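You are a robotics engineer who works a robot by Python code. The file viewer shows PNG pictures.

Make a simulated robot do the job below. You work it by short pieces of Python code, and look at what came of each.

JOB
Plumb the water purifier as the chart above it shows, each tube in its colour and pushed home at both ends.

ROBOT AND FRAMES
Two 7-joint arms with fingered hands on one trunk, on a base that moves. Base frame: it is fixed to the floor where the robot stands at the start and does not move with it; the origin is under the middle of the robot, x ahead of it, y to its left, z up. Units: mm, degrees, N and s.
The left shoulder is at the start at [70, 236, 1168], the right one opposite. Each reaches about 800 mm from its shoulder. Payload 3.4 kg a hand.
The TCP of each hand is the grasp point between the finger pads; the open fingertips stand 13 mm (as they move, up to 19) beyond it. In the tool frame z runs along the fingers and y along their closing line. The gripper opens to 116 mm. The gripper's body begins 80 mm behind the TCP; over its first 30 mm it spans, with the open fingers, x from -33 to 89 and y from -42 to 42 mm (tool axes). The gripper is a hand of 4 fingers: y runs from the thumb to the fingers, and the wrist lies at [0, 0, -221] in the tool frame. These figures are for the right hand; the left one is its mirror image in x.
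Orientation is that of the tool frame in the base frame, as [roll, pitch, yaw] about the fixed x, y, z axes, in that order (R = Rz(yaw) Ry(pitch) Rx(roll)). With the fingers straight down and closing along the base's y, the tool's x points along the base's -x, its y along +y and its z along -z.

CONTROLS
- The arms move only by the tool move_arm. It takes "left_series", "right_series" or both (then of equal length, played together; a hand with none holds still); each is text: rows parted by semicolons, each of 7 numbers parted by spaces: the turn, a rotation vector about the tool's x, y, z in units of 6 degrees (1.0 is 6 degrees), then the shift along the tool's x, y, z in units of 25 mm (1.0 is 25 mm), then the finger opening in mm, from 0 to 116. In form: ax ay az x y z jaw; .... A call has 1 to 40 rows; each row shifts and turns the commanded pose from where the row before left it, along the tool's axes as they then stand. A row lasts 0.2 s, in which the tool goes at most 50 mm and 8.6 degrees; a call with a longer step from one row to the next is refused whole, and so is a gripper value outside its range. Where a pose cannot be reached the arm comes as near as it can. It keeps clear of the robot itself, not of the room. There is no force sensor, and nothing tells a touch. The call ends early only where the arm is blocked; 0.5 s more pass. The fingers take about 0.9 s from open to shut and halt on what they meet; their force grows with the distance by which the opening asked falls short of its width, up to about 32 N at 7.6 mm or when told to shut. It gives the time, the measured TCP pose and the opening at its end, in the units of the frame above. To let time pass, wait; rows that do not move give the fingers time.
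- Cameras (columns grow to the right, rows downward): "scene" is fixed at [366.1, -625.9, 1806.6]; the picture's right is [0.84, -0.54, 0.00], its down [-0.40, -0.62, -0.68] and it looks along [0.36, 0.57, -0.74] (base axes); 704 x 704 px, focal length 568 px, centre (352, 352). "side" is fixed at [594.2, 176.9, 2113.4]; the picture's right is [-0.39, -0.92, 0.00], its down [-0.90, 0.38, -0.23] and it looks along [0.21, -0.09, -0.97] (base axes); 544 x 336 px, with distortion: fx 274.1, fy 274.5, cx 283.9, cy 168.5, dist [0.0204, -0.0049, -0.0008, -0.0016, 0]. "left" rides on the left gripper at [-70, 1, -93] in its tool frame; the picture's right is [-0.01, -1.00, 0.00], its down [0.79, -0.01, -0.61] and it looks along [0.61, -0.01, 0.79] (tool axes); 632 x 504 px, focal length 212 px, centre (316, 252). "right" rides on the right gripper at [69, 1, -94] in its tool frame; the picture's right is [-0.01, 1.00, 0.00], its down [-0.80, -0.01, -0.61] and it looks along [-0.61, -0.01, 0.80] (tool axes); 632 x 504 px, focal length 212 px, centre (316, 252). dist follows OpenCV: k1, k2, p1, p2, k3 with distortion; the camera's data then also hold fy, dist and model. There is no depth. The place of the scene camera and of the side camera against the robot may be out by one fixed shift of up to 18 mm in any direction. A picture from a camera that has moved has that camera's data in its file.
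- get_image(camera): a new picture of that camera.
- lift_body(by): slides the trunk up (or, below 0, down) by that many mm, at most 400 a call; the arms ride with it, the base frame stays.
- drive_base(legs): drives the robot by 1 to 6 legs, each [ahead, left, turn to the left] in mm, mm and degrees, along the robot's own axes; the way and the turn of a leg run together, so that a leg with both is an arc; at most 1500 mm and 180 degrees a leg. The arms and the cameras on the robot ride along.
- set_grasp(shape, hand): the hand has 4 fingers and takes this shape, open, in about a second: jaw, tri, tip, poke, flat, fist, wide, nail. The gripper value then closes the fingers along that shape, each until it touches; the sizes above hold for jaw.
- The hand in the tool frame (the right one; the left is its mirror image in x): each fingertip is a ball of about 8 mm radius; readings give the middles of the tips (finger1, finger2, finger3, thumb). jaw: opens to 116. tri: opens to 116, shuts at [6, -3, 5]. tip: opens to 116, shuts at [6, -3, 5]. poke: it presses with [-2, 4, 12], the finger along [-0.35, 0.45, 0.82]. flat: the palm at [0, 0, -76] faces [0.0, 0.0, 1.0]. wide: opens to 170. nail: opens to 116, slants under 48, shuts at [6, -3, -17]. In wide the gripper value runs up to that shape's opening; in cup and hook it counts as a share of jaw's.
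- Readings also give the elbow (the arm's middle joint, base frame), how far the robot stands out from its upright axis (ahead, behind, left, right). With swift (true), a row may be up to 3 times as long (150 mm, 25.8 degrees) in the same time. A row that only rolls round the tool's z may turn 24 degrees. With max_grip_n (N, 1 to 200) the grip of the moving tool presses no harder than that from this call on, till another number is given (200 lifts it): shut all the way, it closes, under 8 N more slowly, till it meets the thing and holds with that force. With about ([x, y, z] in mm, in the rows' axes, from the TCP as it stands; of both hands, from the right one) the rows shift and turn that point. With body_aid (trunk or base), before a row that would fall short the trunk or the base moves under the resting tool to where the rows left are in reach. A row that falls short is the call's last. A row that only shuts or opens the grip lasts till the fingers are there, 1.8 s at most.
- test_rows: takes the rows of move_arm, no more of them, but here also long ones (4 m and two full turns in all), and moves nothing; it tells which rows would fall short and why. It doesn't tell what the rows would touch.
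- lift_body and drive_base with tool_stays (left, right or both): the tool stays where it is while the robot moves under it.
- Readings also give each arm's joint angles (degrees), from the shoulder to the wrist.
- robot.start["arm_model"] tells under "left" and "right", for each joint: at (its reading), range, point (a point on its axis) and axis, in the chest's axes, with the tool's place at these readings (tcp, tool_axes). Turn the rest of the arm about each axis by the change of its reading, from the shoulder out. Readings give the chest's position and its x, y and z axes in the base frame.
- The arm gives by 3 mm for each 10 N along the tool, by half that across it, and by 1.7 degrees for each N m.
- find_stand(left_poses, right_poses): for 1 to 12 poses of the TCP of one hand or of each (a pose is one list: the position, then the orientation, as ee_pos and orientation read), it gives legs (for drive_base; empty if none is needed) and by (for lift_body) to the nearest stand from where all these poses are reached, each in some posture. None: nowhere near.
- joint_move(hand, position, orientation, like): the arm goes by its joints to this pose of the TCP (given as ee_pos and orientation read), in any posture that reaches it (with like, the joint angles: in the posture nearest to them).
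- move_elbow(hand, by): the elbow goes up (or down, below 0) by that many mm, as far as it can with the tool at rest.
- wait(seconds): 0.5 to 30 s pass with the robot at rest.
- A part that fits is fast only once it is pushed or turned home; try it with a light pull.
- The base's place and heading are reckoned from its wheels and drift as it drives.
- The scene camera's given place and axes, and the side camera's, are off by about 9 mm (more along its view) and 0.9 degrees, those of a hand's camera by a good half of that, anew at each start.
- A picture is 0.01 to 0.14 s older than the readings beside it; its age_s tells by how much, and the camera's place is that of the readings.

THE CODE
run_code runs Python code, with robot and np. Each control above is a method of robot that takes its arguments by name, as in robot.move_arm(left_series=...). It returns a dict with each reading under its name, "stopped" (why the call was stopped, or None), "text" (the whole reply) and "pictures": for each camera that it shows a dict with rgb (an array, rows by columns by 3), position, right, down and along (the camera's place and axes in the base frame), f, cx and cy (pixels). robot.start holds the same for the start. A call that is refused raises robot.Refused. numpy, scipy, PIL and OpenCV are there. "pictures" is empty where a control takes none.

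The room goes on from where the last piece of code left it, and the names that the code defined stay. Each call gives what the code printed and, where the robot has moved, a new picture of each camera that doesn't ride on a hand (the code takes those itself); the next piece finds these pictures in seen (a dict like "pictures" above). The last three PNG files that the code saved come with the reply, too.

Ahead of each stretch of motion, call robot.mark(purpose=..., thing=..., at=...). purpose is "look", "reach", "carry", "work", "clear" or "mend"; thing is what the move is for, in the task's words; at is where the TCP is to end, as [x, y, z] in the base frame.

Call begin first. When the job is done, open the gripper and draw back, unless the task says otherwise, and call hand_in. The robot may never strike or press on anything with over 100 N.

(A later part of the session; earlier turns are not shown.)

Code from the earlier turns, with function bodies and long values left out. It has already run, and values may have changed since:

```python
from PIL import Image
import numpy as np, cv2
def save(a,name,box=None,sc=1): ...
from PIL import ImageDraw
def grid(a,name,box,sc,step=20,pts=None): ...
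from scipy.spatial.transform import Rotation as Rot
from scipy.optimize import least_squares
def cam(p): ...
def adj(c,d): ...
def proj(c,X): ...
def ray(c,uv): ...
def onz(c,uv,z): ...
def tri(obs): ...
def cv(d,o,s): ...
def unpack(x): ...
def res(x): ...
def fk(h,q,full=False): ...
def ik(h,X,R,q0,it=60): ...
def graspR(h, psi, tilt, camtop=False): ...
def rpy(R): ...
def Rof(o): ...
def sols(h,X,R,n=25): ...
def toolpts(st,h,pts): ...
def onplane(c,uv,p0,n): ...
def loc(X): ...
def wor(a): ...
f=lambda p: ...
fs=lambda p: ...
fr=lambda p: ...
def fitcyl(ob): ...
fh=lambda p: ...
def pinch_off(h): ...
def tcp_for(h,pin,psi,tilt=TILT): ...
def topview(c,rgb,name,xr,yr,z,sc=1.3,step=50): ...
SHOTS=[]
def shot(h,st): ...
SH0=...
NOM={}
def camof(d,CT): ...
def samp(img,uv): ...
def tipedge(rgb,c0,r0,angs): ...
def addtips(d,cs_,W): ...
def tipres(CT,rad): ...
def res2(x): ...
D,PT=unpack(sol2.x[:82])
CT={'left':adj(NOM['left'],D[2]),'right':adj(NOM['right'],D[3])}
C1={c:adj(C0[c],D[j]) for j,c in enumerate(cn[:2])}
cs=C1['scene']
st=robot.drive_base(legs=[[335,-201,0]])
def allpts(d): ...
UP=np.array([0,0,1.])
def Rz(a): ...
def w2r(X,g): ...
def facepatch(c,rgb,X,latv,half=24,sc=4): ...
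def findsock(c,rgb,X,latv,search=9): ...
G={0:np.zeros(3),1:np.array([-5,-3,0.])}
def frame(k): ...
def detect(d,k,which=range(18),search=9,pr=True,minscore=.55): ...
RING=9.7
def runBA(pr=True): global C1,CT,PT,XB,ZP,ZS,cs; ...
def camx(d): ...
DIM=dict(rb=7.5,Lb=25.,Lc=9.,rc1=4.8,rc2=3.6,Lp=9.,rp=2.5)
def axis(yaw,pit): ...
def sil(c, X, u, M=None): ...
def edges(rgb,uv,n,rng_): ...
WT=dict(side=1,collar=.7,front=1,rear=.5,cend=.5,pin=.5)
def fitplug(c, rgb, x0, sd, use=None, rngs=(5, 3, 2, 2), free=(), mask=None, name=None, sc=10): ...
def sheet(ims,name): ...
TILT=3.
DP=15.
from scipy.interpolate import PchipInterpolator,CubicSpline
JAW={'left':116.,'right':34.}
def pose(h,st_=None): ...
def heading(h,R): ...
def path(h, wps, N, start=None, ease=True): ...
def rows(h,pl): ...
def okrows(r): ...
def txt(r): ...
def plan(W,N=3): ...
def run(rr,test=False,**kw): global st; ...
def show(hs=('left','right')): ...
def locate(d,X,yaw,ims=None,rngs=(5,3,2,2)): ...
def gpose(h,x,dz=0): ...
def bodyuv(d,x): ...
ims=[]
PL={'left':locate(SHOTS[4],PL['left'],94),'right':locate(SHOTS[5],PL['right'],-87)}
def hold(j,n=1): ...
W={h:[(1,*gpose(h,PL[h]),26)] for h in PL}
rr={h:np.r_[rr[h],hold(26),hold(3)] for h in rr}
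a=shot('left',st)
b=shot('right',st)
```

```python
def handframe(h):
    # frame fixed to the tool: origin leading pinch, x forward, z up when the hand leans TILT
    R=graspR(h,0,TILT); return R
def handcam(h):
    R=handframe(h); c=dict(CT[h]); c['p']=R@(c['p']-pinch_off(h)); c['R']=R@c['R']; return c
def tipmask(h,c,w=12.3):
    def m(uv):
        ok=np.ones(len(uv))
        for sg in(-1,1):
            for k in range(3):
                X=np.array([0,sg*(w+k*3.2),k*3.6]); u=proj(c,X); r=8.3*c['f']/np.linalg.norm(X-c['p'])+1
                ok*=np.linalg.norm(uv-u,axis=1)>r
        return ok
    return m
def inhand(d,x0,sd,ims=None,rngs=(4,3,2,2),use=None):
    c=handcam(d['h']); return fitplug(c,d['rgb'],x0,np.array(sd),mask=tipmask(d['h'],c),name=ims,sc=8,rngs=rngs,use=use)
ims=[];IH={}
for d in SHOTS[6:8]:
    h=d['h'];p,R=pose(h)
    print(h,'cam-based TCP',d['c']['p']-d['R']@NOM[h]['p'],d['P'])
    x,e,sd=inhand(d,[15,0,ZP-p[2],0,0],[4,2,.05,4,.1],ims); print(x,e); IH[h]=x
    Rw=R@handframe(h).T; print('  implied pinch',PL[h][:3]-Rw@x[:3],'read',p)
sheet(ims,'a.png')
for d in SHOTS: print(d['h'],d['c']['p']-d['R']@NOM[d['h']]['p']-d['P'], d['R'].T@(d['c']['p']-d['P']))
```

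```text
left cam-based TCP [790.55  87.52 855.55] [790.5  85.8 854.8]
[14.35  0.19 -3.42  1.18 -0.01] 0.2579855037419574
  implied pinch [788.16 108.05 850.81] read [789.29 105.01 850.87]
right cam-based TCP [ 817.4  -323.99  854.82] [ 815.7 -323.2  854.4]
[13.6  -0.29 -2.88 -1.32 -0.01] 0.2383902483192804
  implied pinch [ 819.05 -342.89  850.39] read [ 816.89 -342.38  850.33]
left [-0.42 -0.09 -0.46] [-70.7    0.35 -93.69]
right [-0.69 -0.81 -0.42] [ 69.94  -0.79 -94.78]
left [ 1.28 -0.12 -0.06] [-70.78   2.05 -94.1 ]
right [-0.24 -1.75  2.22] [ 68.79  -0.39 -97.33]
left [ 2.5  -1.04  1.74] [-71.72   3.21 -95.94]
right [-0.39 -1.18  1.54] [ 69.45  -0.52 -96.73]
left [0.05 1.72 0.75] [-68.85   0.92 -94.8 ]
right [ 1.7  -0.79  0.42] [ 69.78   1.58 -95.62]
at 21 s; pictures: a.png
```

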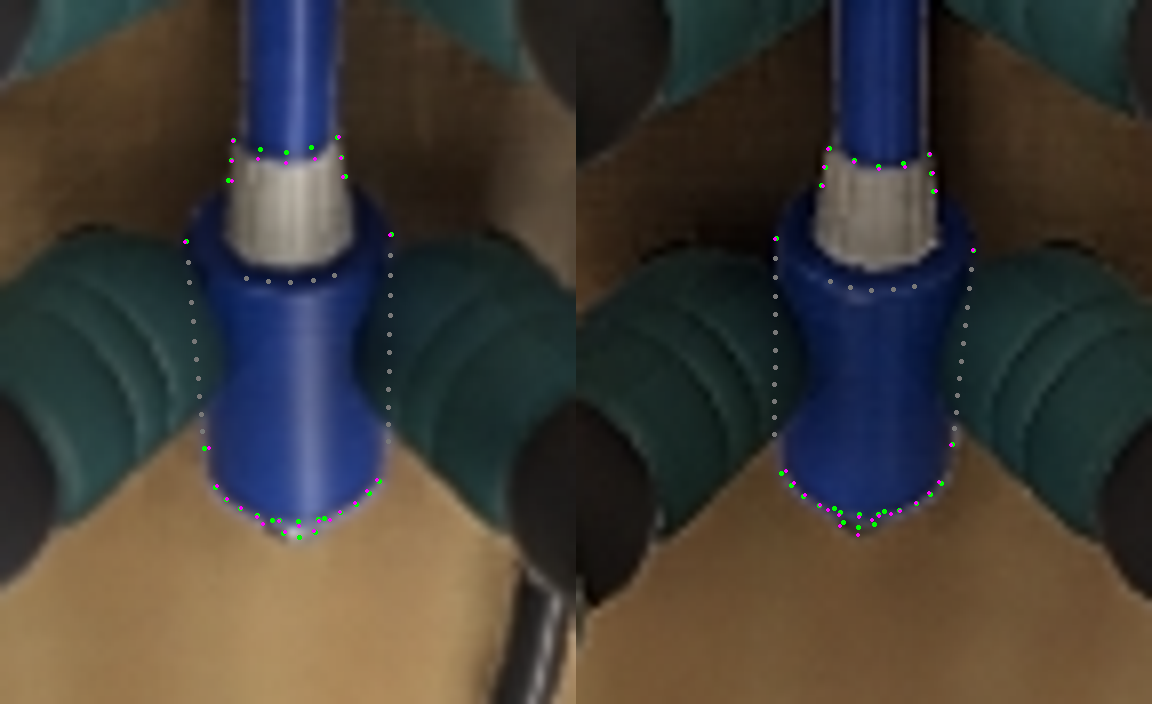

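```python
for d in SH0+SHOTS:
    d['Pr'],d['Rr']=d['P'].copy(),d['R'].copy()
    d['Rc']=d['c']['R']@NOM[d['h']]['R'].T; d['Pc']=d['c']['p']-d['Rc']@NOM[d['h']]['p']
def usepose(w):
    for d in SH0+SHOTS:
        d['P']=w*d['Pc']+(1-w)*d['Pr']; d['R']=d['Rr']@Rot.from_rotvec(w*Rot.from_matrix(d['Rr'].T@d['Rc']).as_rotvec()).as_matrix()
for w in (0,.5,1):
    usepose(w); runBA(); print(w,np.sqrt(np.mean(np.array([d['e'] for d in SH0+SHOTS if 'e' in d])**2,0)))
for d in SHOTS: print(Rot.from_matrix(d['Rr'].T@d['Rc']).as_rotvec(degrees=True))
for k in range(3): print(robot.get_image(camera='right')['pictures']['right']['position'])
```

```text
rms 0.52 max 3.5 ZP,ZS [847.45 900.01] [0.7  0.65] CT [-59.7   -3.15 -91.68] [ 66.22  -3.84 -93.44] [ 0.07  0.23 -0.4   0.32  0.02 -0.45]
G {1: array([-3.05,  5.8 ,  0.38])} sp [56.83 44.93]
e [array([-0.35, -0.34,  0.15,  0.04, -0.03, -0.03]), array([-0.1 ,  0.33,  0.02, -0.05, -0.01, -0.  ]), array([-0.07,  0.54,  0.3 , -0.01,  0.  , -0.07])]
0 [0.22 0.31 0.2  0.03 0.03 0.04]
rms 0.52 max 3.4 ZP,ZS [848.   900.53] [0.7  0.65] CT [-59.86  -3.25 -91.76] [ 66.28  -3.85 -93.42] [ 0.03  0.19 -0.4   0.3   0.01 -0.42]
G {1: array([-2.13,  5.42,  0.33])} sp [56.88 44.88]
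e [array([-0.4 , -0.67,  0.29,  0.08, -0.05, -0.02]), array([ 0.05,  0.35,  0.03, -0.05,  0.01, -0.  ]), array([ 0.05,  0.52,  0.4 , -0.02,  0.01, -0.05])]
0.5 [0.24 0.38 0.26 0.04 0.04 0.05]
rms 0.54 max 3.4 ZP,ZS [848.54 901.06] [0.7  0.65] CT [-60.02  -3.35 -91.84] [ 66.35  -3.85 -93.4 ] [-0.02  0.16 -0.4   0.28  0.01 -0.39]
G {1: array([-1.22,  5.04,  0.29])} sp [56.93 44.82]
e [array([-0.45, -1.01,  0.43,  0.13, -0.08, -0.02]), array([ 0.21,  0.36,  0.03, -0.05,  0.03,  0.  ]), array([ 0.17,  0.5 ,  0.51, -0.03,  0.02, -0.03])]
1 [0.29 0.47 0.35 0.06 0.06 0.06]
[0.02 0.   0.02]
[0.   0.01 0.02]
[ 0.07 -0.    0.02]
[-0.09  0.1  -0.15]
[ 0.09 -0.03 -0.03]
[ 0.04  0.22 -0.15]
[-0.06 -0.    0.12]
[-0.05  0.04 -0.18]
[ 812.4 -248.9  946.5]
[ 812.4 -248.9  946.5]
[ 812.4 -248.9  946.5]
at 21 s; pictures: none, as the robot has not moved
```

```python
usepose(.5); runBA(False)
def shot(h,st_=None):
    st_=st_ or st
    p=robot.get_image(camera=h)['pictures'][h]
    d=dict(h=h,rgb=p['rgb'],c=cam(p),Pr=np.array(st_[h+'_ee_pos']),Rr=Rof(st_[h+'_orientation']),tips=np.array(st_[h+'_fingertips']),t=st_['t'],k=K)
    d['Rc']=d['c']['R']@NOM[h]['R'].T; d['Pc']=d['c']['p']-d['Rc']@NOM[h]['p']
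    d['P']=(d['Pr']+d['Pc'])/2; d['R']=d['Rr']@Rot.from_rotvec(.5*Rot.from_matrix(d['Rr'].T@d['Rc']).as_rotvec()).as_matrix()
    SHOTS.append(d); LAST[h]=d; return d
K=1; LAST={'left':SHOTS[6],'right':SHOTS[7]}
def pose(h,st_=None):
    d=LAST.get(h)
    if st_ is None and d is not None and d['t']==st['t']: return d['P']+d['R']@pinch_off(h),d['R']
    st_=st_ or st; R=Rof(st_[h+'_orientation']); return np.array(st_[h+'_ee_pos'])+R@pinch_off(h),R
def sock(i): return w2r(PT[f's{i}'],G[K])
def fyaw(): n_,l_=frame(K); return np.degrees(np.arctan2(n_[1],n_[0]))
def inspose(h,i,gap,ih=None):
    # pinch pose that puts the pin tip gap mm before socket i
    ih=IH[h] if ih is None else ih; n_,l_=frame(K)
    R=graspR(h,fyaw()-ih[3]*.5,TILT); Rw=R@handframe(h).T
    tip=ih[:3]+axis(ih[3],ih[4])*DIM['Lp']
    return sock(i)-n_*gap-Rw@tip,R
def chord(W,N):
    o=[]
    for a,b in zip(path('left',W['left'],N),path('right',W['right'],N)):
        ta=a[0]+a[1]@np.array([-38,0,0]);tb=b[0]+b[1]@np.array([38,0,0]); o.append(np.linalg.norm(ta-tb))
    return np.round(o)
pr,Rr_=pose('right');pl,Rl_=pose('left')
pe,Re=inspose('right',17,22); print(pe,fyaw())
W={'right':[(.18,pr+[0,6,45],graspR('right',-75,TILT),3),(.6,np.array([845,-370,975]),graspR('right',-22,TILT),3),(1,pe,Re,3)],
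   'left':[(.18,pl+[0,-20,45],graspR('left',82,TILT),3),(.6,np.array([815,-75,975]),graspR('left',30,TILT),3),(1,np.array([850,-170,935]),graspR('left',4,TILT),3)]}
rr=plan(W,12); N=len(rr['left']); print(N,chord(W,N)); run(rr,test=True)
```

```text
[ 884.71 -396.17  903.42] 3.812236235236485
23 [374. 372. 369. 364. 359. 353. 346. 336. 324. 311. 297. 285. 274. 265. 258. 253. 248. 243. 240. 237. 235. 233. 232. 231.]
test: every row is in reach
left fingertips at the last pose, as now bent (base frame): [[813.0, -180.0, 935.0], [851.0, -181.0, 936.0], [849.0, -157.0, 936.0], [812.0, -162.0, 935.0]]
right fingertips at the last pose, as now bent (base frame): [[847.0, -389.0, 902.0], [885.0, -384.0, 903.0], [887.0, -408.0, 903.0], [849.0, -408.0, 902.0]]
at 21 s; pictures: scene, side
```

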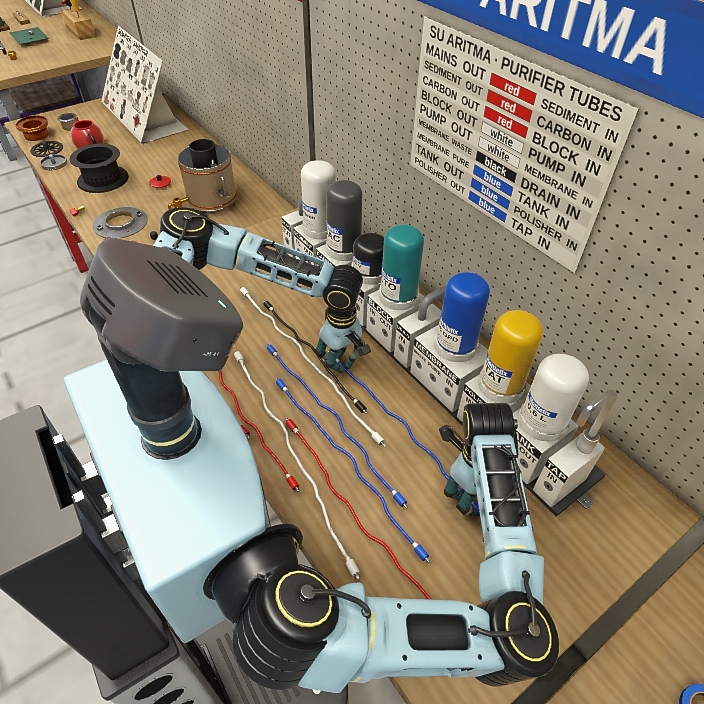

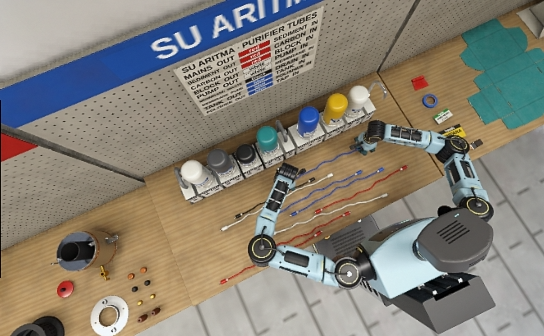

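```python
X=tri([(cs,(580.6,425)),(C1['side'],(384.8,97.6))]); X2=tri([(cs,(589.5,407.5)),(C1['side'],(385,91.6))])
n0,l0=frame(0); print('spout',(X-PT['s17'])@n0,(X-PT['s17'])@l0,X[2],(X2-PT['s17'])@n0,X2[2])
if (X-PT['s17'])@n0>-5:
    robot.mark(purpose='carry',thing='blue tube',at=list(pe))
    run(rr); a=shot('left');b=shot('right'); show(); print(st['left_fingertips'],st['right_fingertips'])
    save(a['rgb'],'l.png',None,2);save(b['rgb'],'r.png',None,2)
```

```text
spout -7.288002477747062 -3.791436443211531 1097.7311004883577 5.056324581330864 1127.5976246198088
at 21 s; pictures: none, as the robot has not moved
```

```python
def inspose(h,i,gap,ih=None,roll=0):
    ih=IH[h] if ih is None else ih; n_,l_=frame(K)
    R=Rot.from_rotvec(n_*np.radians(roll)).as_matrix()@graspR(h,fyaw()-ih[3]*.5,TILT); Rw=R@handframe(h).T
    tip=ih[:3]+axis(ih[3],ih[4])*DIM['Lp']
    return sock(i)-n_*gap-Rw@tip,R
pe,Re=inspose('right',17,22,roll=20)
Rm=Rot.from_rotvec(np.radians(12)*axis(-22,0)).as_matrix()@graspR('right',-22,TILT)
W['right']=[W['right'][0],(.6,np.array([845,-370,975]),Rm,3),(1,pe,Re,3)]
rr=plan(W,12); t=run(rr,test=True)
if t['text'].startswith('every row'):
    robot.mark(purpose='carry',thing='blue tube',at=list(pe))
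    run(rr); a=shot('left');b=shot('right'); show(); print(pe,st['left_fingertips'],st['right_fingertips'])
    save(a['rgb'],'l.png',None,2);save(b['rgb'],'r.png',None,2)
```

```text
test: every row is in reach
left fingertips at the last pose, as now bent (base frame): [[813.0, -180.0, 935.0], [851.0, -181.0, 936.0], [849.0, -157.0, 936.0], [812.0, -162.0, 935.0]]
right fingertips at the last pose, as now bent (base frame): [[847.0, -390.0, 906.0], [885.0, -386.0, 907.0], [887.0, -408.0, 899.0], [848.0, -408.0, 899.0]]
left pinch [ 851.01 -168.76  935.72] head/tilt [4.31 3.32] roll 0.11 w 5.2 q [ 94  18 -96  86  91 -84 -18]
right pinch [ 886.83 -396.45  903.5 ] head/tilt [3.38 3.01] roll 20.00 w 5.5 q [ 62  49 -61  88  87 -84 -60]
[ 884.78 -397.17  903.33] [[-18.6, 9.2, 3.6], [18.9, 12.4, 5.9], [19.1, -11.8, 5.1], [-18.9, -8.7, 4.4]] [[19.3, 9.9, 4.0], [-19.0, 12.4, 4.9], [-18.5, -11.7, 4.1], [18.8, -9.7, 4.0]]
at 27 s; pictures: scene, side, l.png, r.png
```

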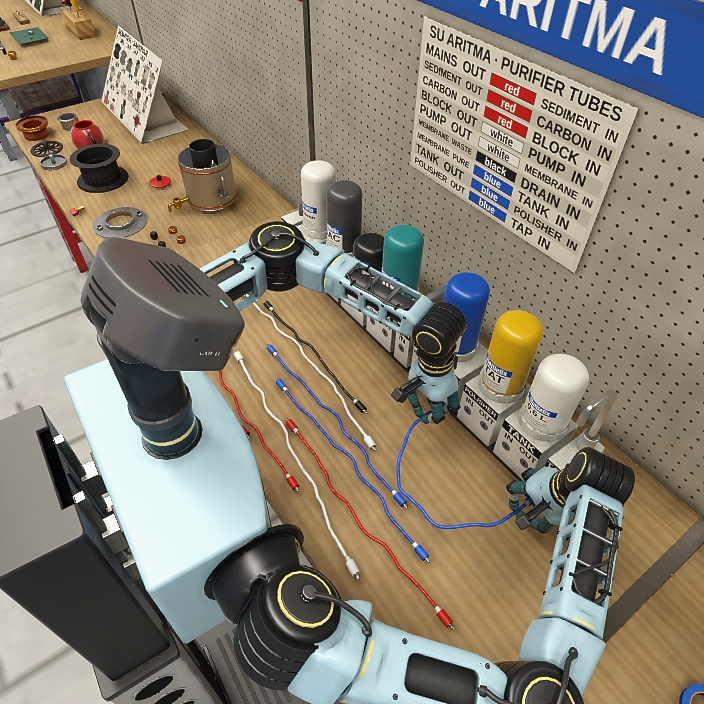

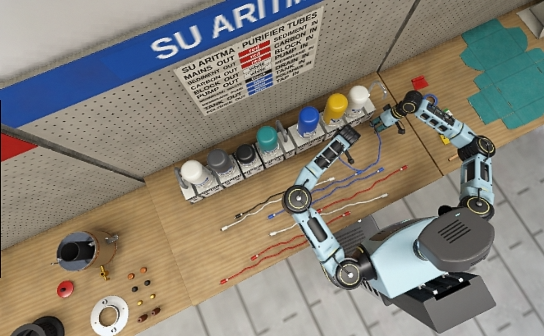

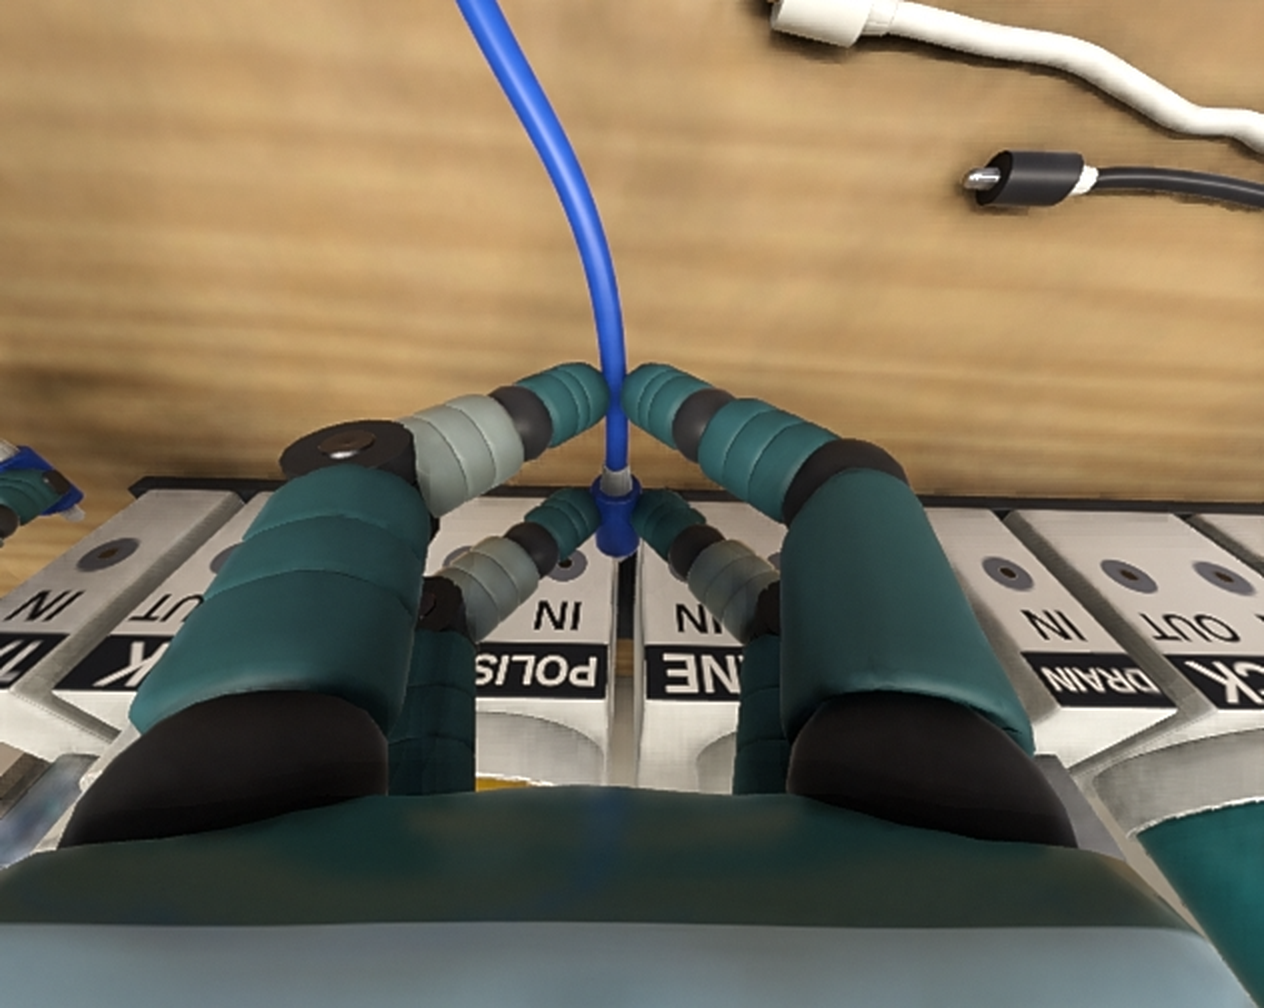

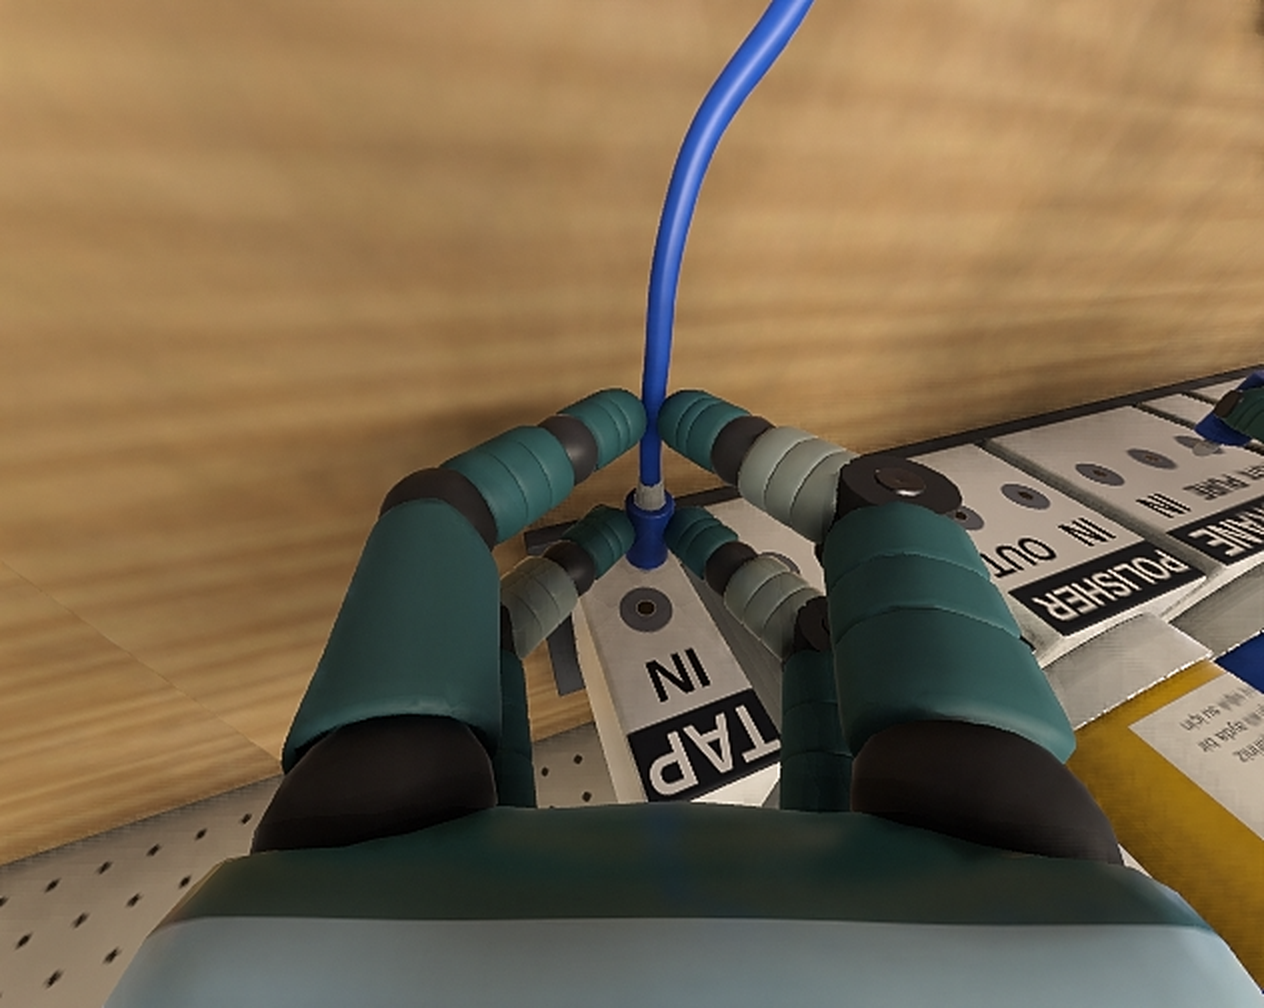

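```python
a,b=SHOTS[-2:]
detect(a,1,search=4);detect(b,1,search=4); runBA()
ims=[]
for d in (a,b):
    h=d['h']; print(h,IH[h])
    x,e,sd=inhand(d,IH[h],[1.5,1,1.5,3,5],ims); print(x,e,sd)
sheet(ims,'a.png')
def plugw(d,ih):
    # plug pose in the reckoned frame, through this shot's adjusted camera
    c=camx(d);ch_=handcam(d['h']); Rw=c['R']@ch_['R'].T
    return c['p']+Rw@(ih[:3]-ch_['p']),Rw@axis(ih[3],ih[4])
def ymp(X,u): return np.r_[X,np.degrees(np.arctan2(u[1],u[0])),np.degrees(np.arcsin(u[2]))]
X,u=plugw(b,IH['right']); grid(a['rgb'],'b.png',(0,205,90,300),11,10,pts=np.r_[sil(camx(a),X,u)[0],proj(camx(a),sock(17))[None]])
X,u=plugw(a,IH['left']); grid(b['rgb'],'c.png',(560,170,632,250),11,10,pts=sil(camx(b),X,u)[0])
```

```text
left 7 [611.49 288.9 ] d [ 0.25 -1.2 ] r 9.82 n 42 rms 0.12 sc 0.96
left 8 [564.16 287.93] d [ 0.48 -1.19] r 9.85 n 48 rms 0.09 sc 0.97
left 9 [503.63 286.63] d [ 0.72 -1.26] r 9.91 n 48 rms 0.11 sc 0.96
left 17 [ 54.53 277.07] d [ 0.02 -1.68] r 10.00 n 48 rms 0.12 sc 0.95
right 10 [599.67 222.48] d [0.3  1.38] r 10.18 n 37 rms 0.15 sc 0.73
right 11 [575.7  229.37] d [0.4  1.02] r 9.96 n 46 rms 0.12 sc 0.94
right 12 [549.75 237.16] d [0.56 1.05] r 9.98 n 48 rms 0.14 sc 0.95
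right 13 [512.53 248.09] d [0.88 0.83] r 10.02 n 48 rms 0.09 sc 0.96
rms 0.52 max 3.6 ZP,ZS [848.15 900.49] [0.64 0.54] CT [-60.    -3.11 -91.88] [ 66.26  -3.78 -93.47] [-0.02  0.23 -0.38  0.32 -0.02 -0.45]
G {1: array([-1.69,  5.49,  0.31])} sp [56.82 44.84]
e [array([-0.02,  0.34,  0.29, -0.01,  0.01, -0.06]), array([-0.32,  0.41, -0.5 , -0.09, -0.02, -0.04]), array([-0.26, -0.1 ,  0.19,  0.03, -0.08, -0.05])]
left [14.35  0.19 -3.42  1.18 -0.01]
[14.34  0.27 -4.85  1.56 -4.01] 0.48188440099336555 [1.04 0.18 0.86 0.54 1.39]
right [13.6  -0.29 -2.88 -1.32 -0.01]
[13.19 -0.07 -4.38 -1.54 -3.98] 0.17121766280337153 [0.94 0.18 0.76 0.5  1.18]
at 27 s; pictures: a.png, b.png, c.png
```

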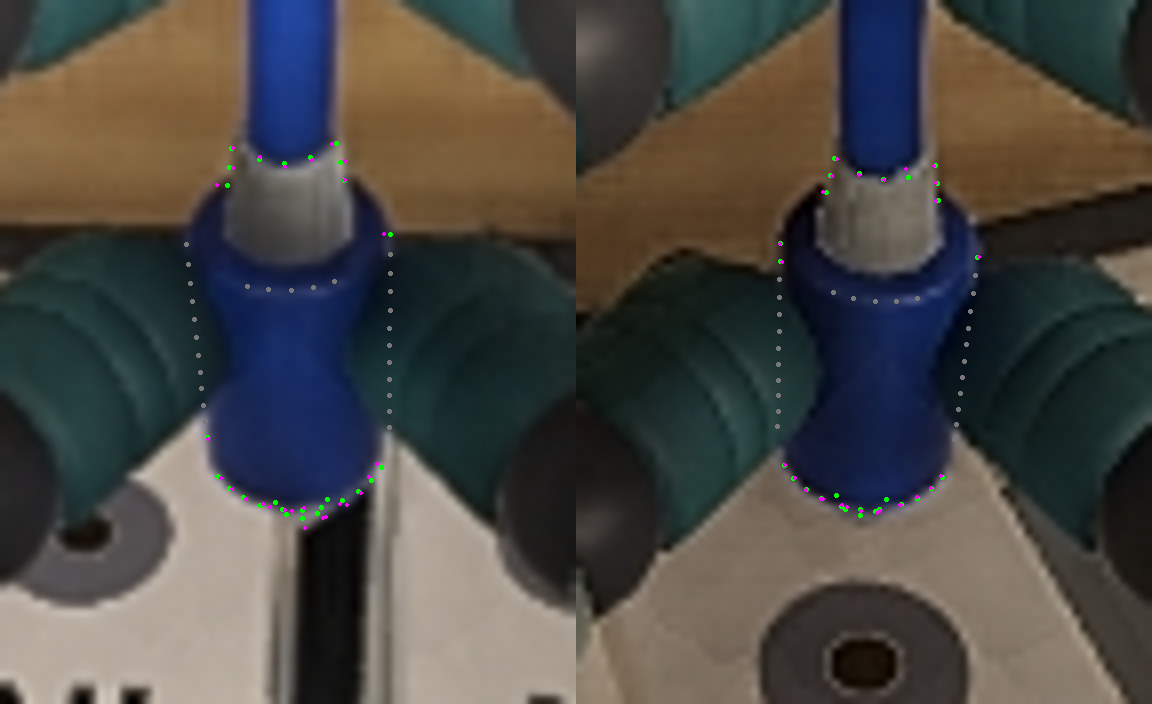

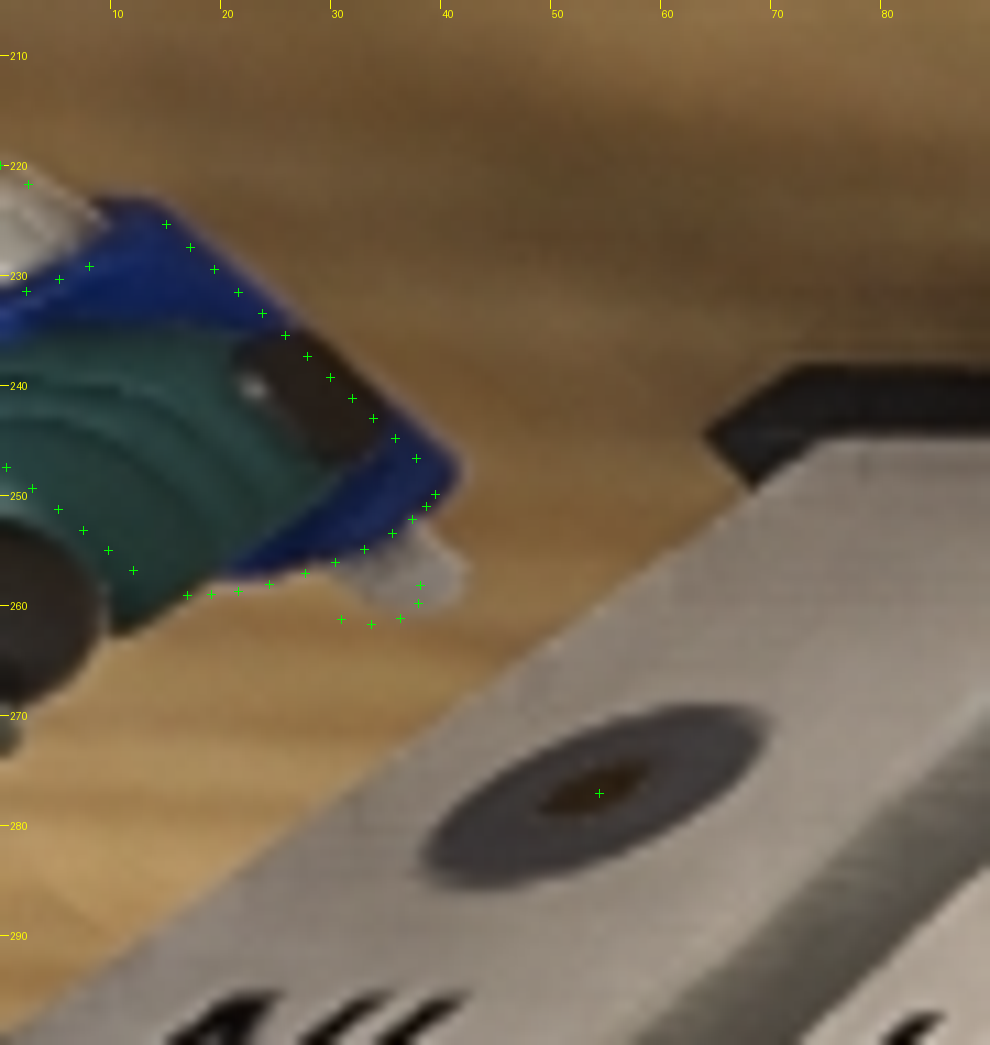

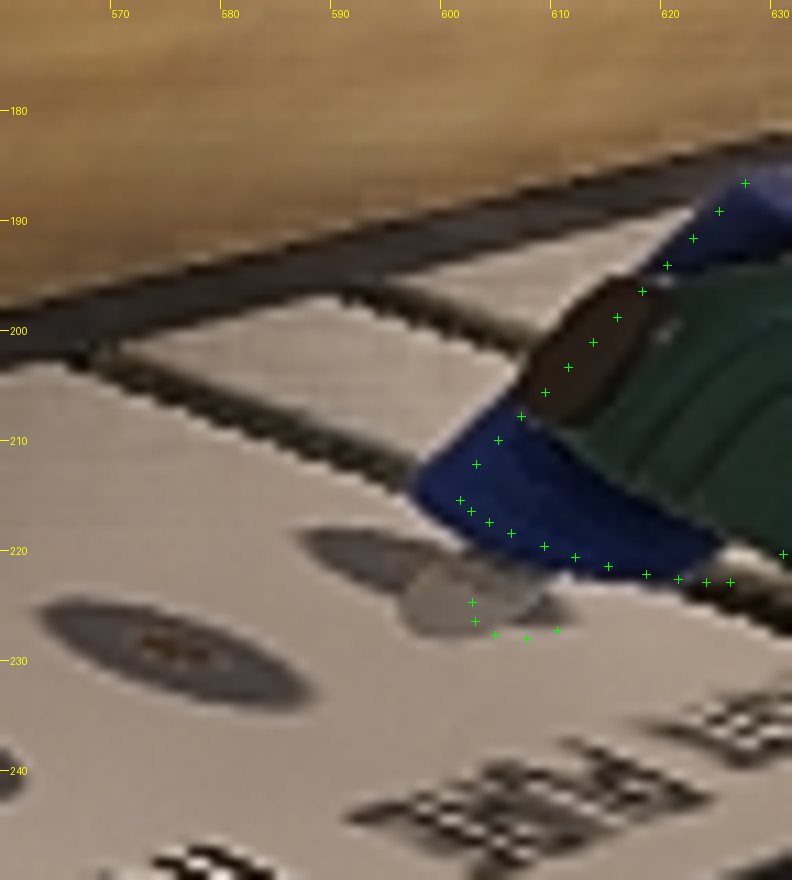

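```python
import inspect
src_fix=True
def findsock(c,rgb,X,latv,search=9):
    sc=4;half=search+15
    im,ok=facepatch(c,rgb,X,latv,half,sc); g=im.mean(-1)
    if ok.mean()<.5: return None
    t=np.arange(-13,13.01,1/sc);A,B=np.meshgrid(t,t);rr=np.hypot(A,B)
    T=np.where(rr<3,0.1,np.where(rr<10,.45,1.)).astype(np.float32)
    m=cv2.matchTemplate(g.astype(np.float32),T,cv2.TM_CCOEFF_NORMED); j,i=np.unravel_index(m.argmax(),m.shape)
    c0=np.array([i+52.,j+52.]); pts=[]
    for a in np.radians(np.arange(0,360,7.5)):
        d=np.array([np.cos(a),np.sin(a)]); tt=np.arange(6.8,12.8,.1); p=c0+tt[:,None]*d*sc
        if p.min()<0 or p.max()>g.shape[0]-1 or not ok[p[:,1].astype(int),p[:,0].astype(int)].all(): continue
        v=samp(im,p+.5); vi,vo=v[:12].mean(0),v[-10:].mean(0)
        if vo.mean()<1.3*vi.mean() or np.ptp(vi)>.35*vi.mean() or np.ptp(vo)>.36*vo.mean() or vi.mean()<.28*vo.mean() or vo[1]>vo[0]*1.03: continue
        fr_=np.clip((v.mean(1)-vi.mean())/(vo.mean()-vi.mean()),0,1)
        pts.append(c0+d*sc*(tt[-1]+.05-fr_.sum()*.1))
    if len(pts)<16: return None
    pts=np.array(pts)
    f_=least_squares(lambda x:np.r_[np.linalg.norm(pts-x[:2],axis=1)-x[2],(x[2]-RING*sc)*1.0],[*c0,40],loss='soft_l1',f_scale=.6)
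    a,b=f_.x[:2]/sc-half; Xn=X-a*latv-b*UP
    return dict(uv=proj(c,Xn),X=Xn,r=f_.x[2]/sc,n=len(pts),rms=np.median(np.abs(f_.fun))/sc,score=m.max())
RING=9.95
detect(b,1,which=[17],search=4); runBA(False)
def hand2w(d):
    c=camx(d);ch_=handcam(d['h']); Rw=c['R']@ch_['R'].T; return c['p']-Rw@ch_['p'],Rw
def othercam(d,o):
    # camera of shot o expressed in the hand frame of shot d
    p,Rw=hand2w(d); c=dict(camx(o)); c['p']=Rw.T@(c['p']-p); c['R']=Rw.T@c['R']; return c
def fingmask(c,w=12.3):
    Xs=np.array([[x,sg*(ww+k*3.2),k*3.6+z] for x,ww,z in((0,w,0),(-38,9.5,-2)) for sg in(-1,1) for k in range(8)])
    def m(uv):
        dd=np.array([ray(c,u) for u in uv]); v=Xs-c['p']
        dist=np.linalg.norm(np.cross(dd[:,None],v[None]),axis=-1)
        return (dist.min(1)>8.9)&(uv[:,0]>4)&(uv[:,0]<628)&(uv[:,1]>4)&(uv[:,1]<500)
    return m
def fitmulti(views,x0,sd,ims=None,rngs=(4,3,2,2),sc=8):
    x=np.array(x0,float);x0=x.copy();sd=np.array(sd,float)
    for rg in rngs:
        dat=[]
        for c,rgb,mask,sg in views:
            uv,n,tag=sil(c,x[:3],axis(x[3],x[4])); E,g=edges(rgb,uv,n,rg)
            w=np.array([WT[t] for t in tag])*np.clip(g/30,0,1)*mask(uv)
            # pin points hidden behind the body and body points that lie over the pin are left out
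            hull=cv2.convexHull(uv[(tag=='front')|(tag=='side')].astype(np.float32))
            for i in np.where(tag=='pin')[0]:
                if cv2.pointPolygonTest(hull,tuple(map(float,uv[i])),True)>-2: w[i]=0
            dat.append((c,E,w,sg))
        def f(x):
            o=[(x-x0)/sd]
            for c,E,w,sg in dat:
                uv,n,_=sil(c,x[:3],axis(x[3],x[4])); r=((uv-E)*n).sum(1)/sg; o.append(w*np.sign(r)*np.sqrt(2*np.log1p(r*r/2)))
            return np.concatenate(o)
        s_=least_squares(f,x); x=s_.x
    if ims is not None:
        for (c,E,w,sg),v in zip(dat,views):
            uv=sil(c,x[:3],axis(x[3],x[4]))[0]; m=uv.mean(0).astype(int); box=(m[0]-32,m[1]-34,m[0]+32,m[1]+50)
            im=Image.fromarray(v[1]).crop(box).resize((64*sc,84*sc),Image.BICUBIC); dr=ImageDraw.Draw(im)
            for p,e,ww in zip(uv,E,w):
                A=(p-box[:2])*sc;B=(e-box[:2])*sc
                dr.ellipse([A[0]-2,A[1]-2,A[0]+2,A[1]+2],fill=(0,255,0) if ww>0 else (120,120,120))
                if ww>0: dr.ellipse([B[0]-1.5,B[1]-1.5,B[0]+1.5,B[1]+1.5],fill=(255,0,255))
            ims.append(im)
    return x,np.sqrt(np.diag(np.linalg.inv(s_.jac.T@s_.jac)))
def stereo(d,o,x0,sd,ims=None,**k):
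    c=handcam(d['h']); V=[(c,d['rgb'],fingmask(c),.45)]
    if o is not None: c2=othercam(d,o); V.append((c2,o['rgb'],fingmask(c2),.6))
    return fitmulti(V,x0,sd,ims,**k)
ims=[]
print(stereo(b,a,[13.2,0,-4.4,-1.5,-4],[2,1,2,3,5],ims,sc=6)); print(stereo(a,b,[14.3,.3,-4.8,1.5,-4],[2,1,2,3,5],ims,sc=6)); sheet(ims,'a.png')
```

```text
right 17 [322.94 304.34] d [0.87 0.7 ] r 10.03 n 48 rms 0.07 sc 0.97
(array([13.77, -0.07, -4.7 , -1.61, -3.31]), array([0.13, 0.19, 0.16, 0.51, 0.66]))
(array([15.57,  0.44, -5.62,  1.52, -3.63]), array([0.13, 0.18, 0.16, 0.52, 0.73]))
at 27 s; pictures: a.png
```

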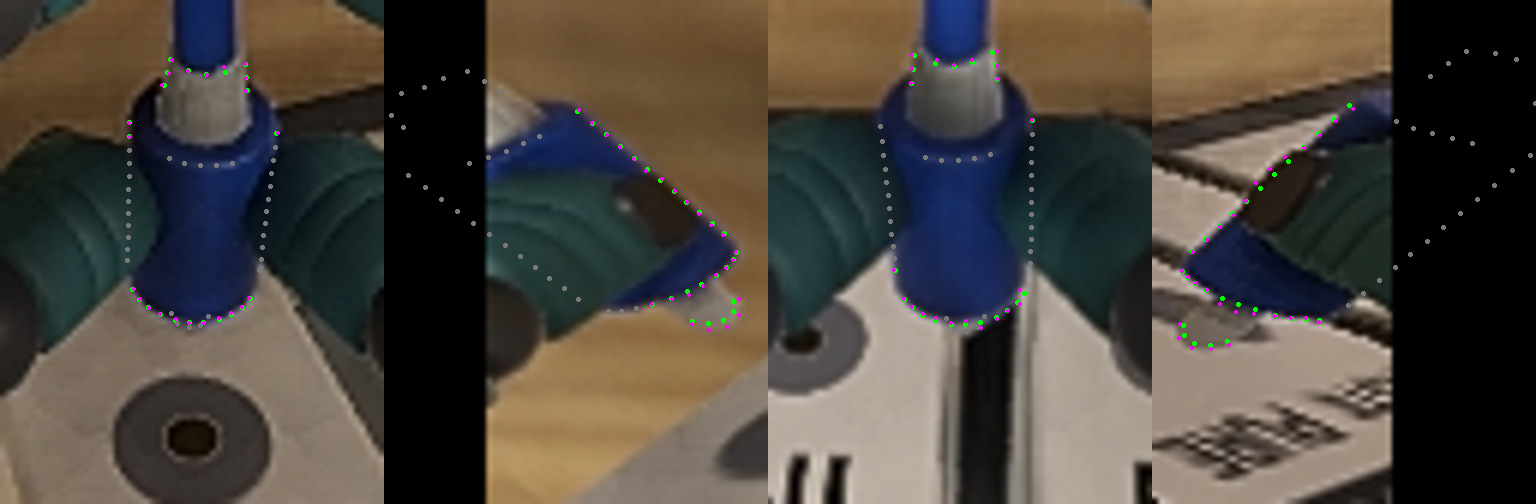

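```python
IH['right']=stereo(b,a,[13.8,0,-4.7,-1.6,-3.3],[2,1,2,3,5])[0]; IH['left']=stereo(a,b,[15.5,.4,-5.6,1.5,-3.6],[2,1,2,3,5])[0]
def vpose(h):
    p,Rw=hand2w(LAST[h]); return p,Rw@handframe(h)
def inspose(h,i,gap,ih=None,roll=0,up=0.):
    ih=IH[h] if ih is None else ih; n_,l_=frame(K)
    Rp=Rot.from_euler('ZY',[ih[3],-ih[4]],degrees=True).as_matrix()
    Rw=Rot.from_rotvec(n_*np.radians(roll)).as_matrix()@Rot.from_euler('ZY',[fyaw(),-up],degrees=True).as_matrix()@Rp.T
    tip=ih[:3]+axis(ih[3],ih[4])*DIM['Lp']
    return sock(i)-n_*gap-Rw@tip,Rw@handframe(h)
def tiperr(h,i,ih=None):
    ih=IH[h] if ih is None else ih; p,Rw=hand2w(LAST[h]); n_,l_=frame(K)
    u=Rw@axis(ih[3],ih[4]); t=p+Rw@ih[:3]+u*DIM['Lp']-sock(i)
    return np.array([t@n_,t@l_,t[2],np.degrees(np.arcsin(u@l_)),np.degrees(np.arcsin(u[2]))])
def plan(W,N=3,vis=False):
    while True:
        rr={h:rows(h,path(h,w,N,start=vpose(h) if vis else None)) for h,w in W.items()}
        if all(okrows(r) for r in rr.values()): return rr
        N+=1
print(tiperr('right',17))
pe,Re=inspose('right',17,3,roll=20)
robot.mark(purpose='carry',thing='blue tube into TAP IN',at=list(pe))
run(plan({'right':[(1,pe,Re,3)]},4,vis=True))
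a=shot('left');b=shot('right'); show()
detect(a,1,search=3);detect(b,1,search=3); runBA(False)
ims=[]
IH['right'],sd=stereo(b,a,IH['right'],[1,1,1,2,3],ims,sc=9); print(IH['right'],sd,tiperr('right',17)); sheet(ims,'a.png')
print(stereo(a,b,IH['left'],[1,1,1,2,3]))
```

```text
[-19.7    0.23  -2.5    0.18  -3.51]
left pinch [ 850.6  -168.61  935.73] head/tilt [4.33 3.32] roll 0.04 w 5.2 q [ 94  18 -96  86  91 -84 -18]
right pinch [ 901.91 -395.29  904.59] head/tilt [3.48 5.93] roll 20.12 w 5.4 q [ 62  48 -60  86  86 -82 -62]
left 7 [611.92 289.88] d [0.78 0.2 ] r 9.84 n 42 rms 0.11 sc 0.96
left 8 [564.52 288.92] d [0.82 0.17] r 9.87 n 48 rms 0.08 sc 0.96
left 9 [503.89 287.63] d [0.85 0.04] r 9.90 n 48 rms 0.12 sc 0.96
left 17 [ 53.62 278.31] d [-0.06 -0.56] r 10.03 n 45 rms 0.14 sc 0.80
right 10 [606.72 209.06] d [ 3.66 -0.22] r 10.10 n 41 rms 0.13 sc 0.88
right 11 [582.82 215.63] d [ 3.07 -0.26] r 10.02 n 47 rms 0.08 sc 0.93
right 12 [556.57 222.97] d [ 2.65 -0.15] r 10.10 n 48 rms 0.10 sc 0.95
right 13 [518.81 233.36] d [ 2.28 -0.21] r 10.13 n 48 rms 0.16 sc 0.96
right 14 [484.73 242.8 ] d [ 1.78 -0.19] r 10.14 n 36 rms 0.10 sc 0.59
right 17 [321.94 288.1 ] d [0.69 0.06] r 10.03 n 28 rms 0.10 sc 0.74
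[14.24 -0.24 -4.33 -1.78 -1.5 ] [0.15 0.17 0.16 0.51 0.56] [-3.26  0.04  0.36 -0.5   1.09]
(array([15.37,  0.46, -5.41,  1.87, -3.17]), array([0.13, 0.17, 0.15, 0.5 , 0.85]))
at 28 s; pictures: scene, side, a.png
```

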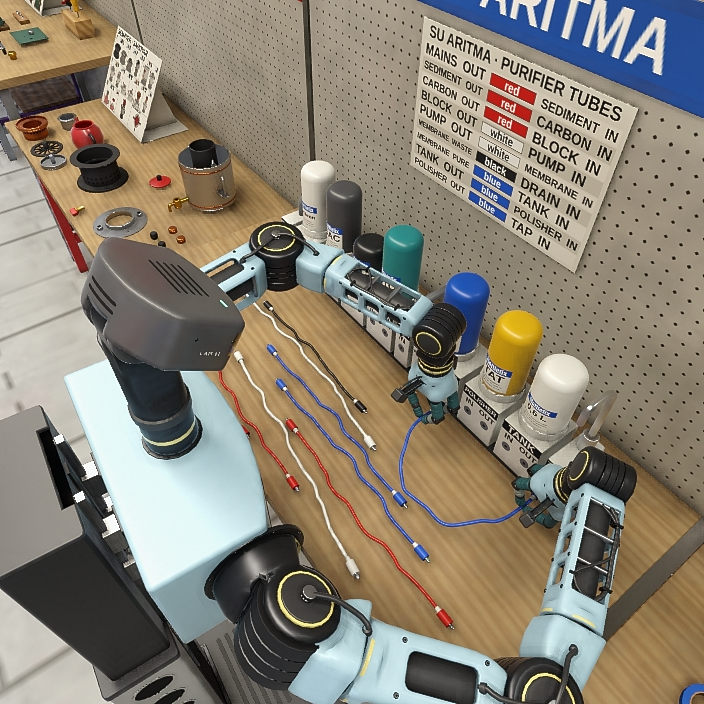

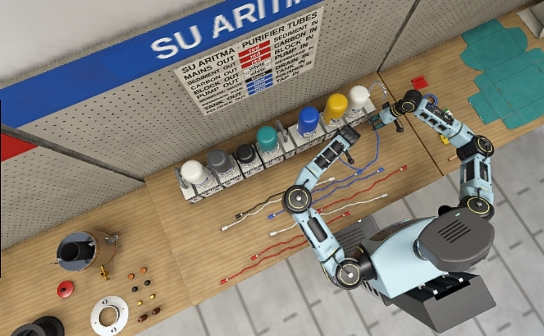

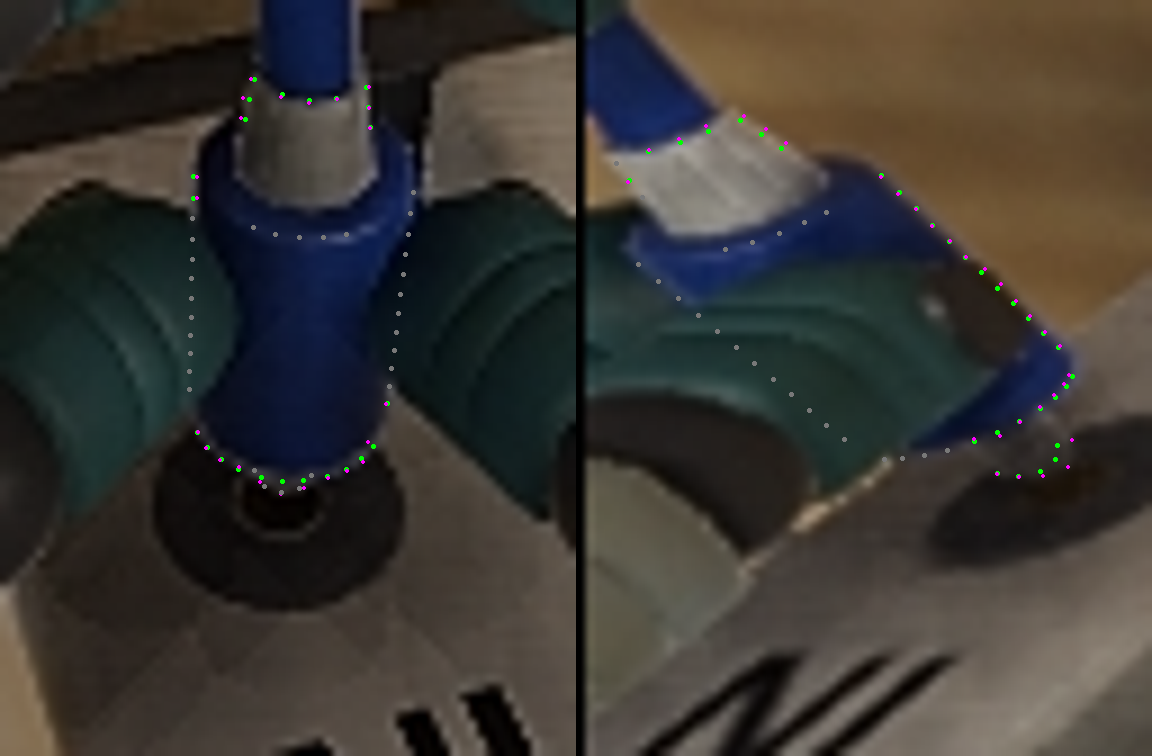

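```python
def shift(h,vecs,j=None):
    R=vpose(h)[1]; return np.array([[0,0,0,*(R.T@np.array(v,float)/25),JAW[h] if j is None else j] for v in vecs])
def look(h,i,ims=None,sd=(2,1,1.5,2,3),sc=9):
    o='left' if h=='right' else 'right'
    a=shot(o);b=shot(h)
    detect(a,K,search=3,pr=False);detect(b,K,search=3,pr=False,which=[k for k in range(18) if k not in DONE]); 
    for d in (a,b):
        for k in DONE: d['obs'].pop(f's{k}',None)
    runBA(False)
    IH[h],s_=stereo(b,a,IH[h],sd,ims,sc=sc); e=tiperr(h,i)
    print(h,'ih',IH[h],'tip(n,l,z,yaw,pitch)',e,'n socks',len(b['obs']),len(a['obs']))
    return e
DONE=set()
n_,l_=frame(K); e=tiperr('right',17)
robot.mark(purpose='work',thing='blue tube into TAP IN',at=list(pe+n_*12))
tot=-e[0]+9+2.5
run({'right':shift('right',[n_*3-UP*e[2]*.5-l_*e[1]]+[n_*(tot-3)/4]*4+[n_*0])})
DONE.add(17); ims=[]; look('right',17,ims); show(['right']); print(st['right_fingertips']); sheet(ims,'a.png')
```

```text
right ih [16.   -1.33 -3.97 -2.55  3.94] tip(n,l,z,yaw,pitch) [10.64 -2.02  2.47 -3.03  5.83] n socks 5 3
right pinch [ 913.81 -394.93  905.81] head/tilt [3.56 5.81] roll 20.12 w 5.2 q [ 64  45 -61  82  86 -82 -64]
[[19.0, 8.9, 3.6], [-18.6, 11.2, 4.7], [-18.9, -10.8, 4.1], [19.1, -8.5, 3.5]]
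at 30 s; pictures: scene, side, a.png
```

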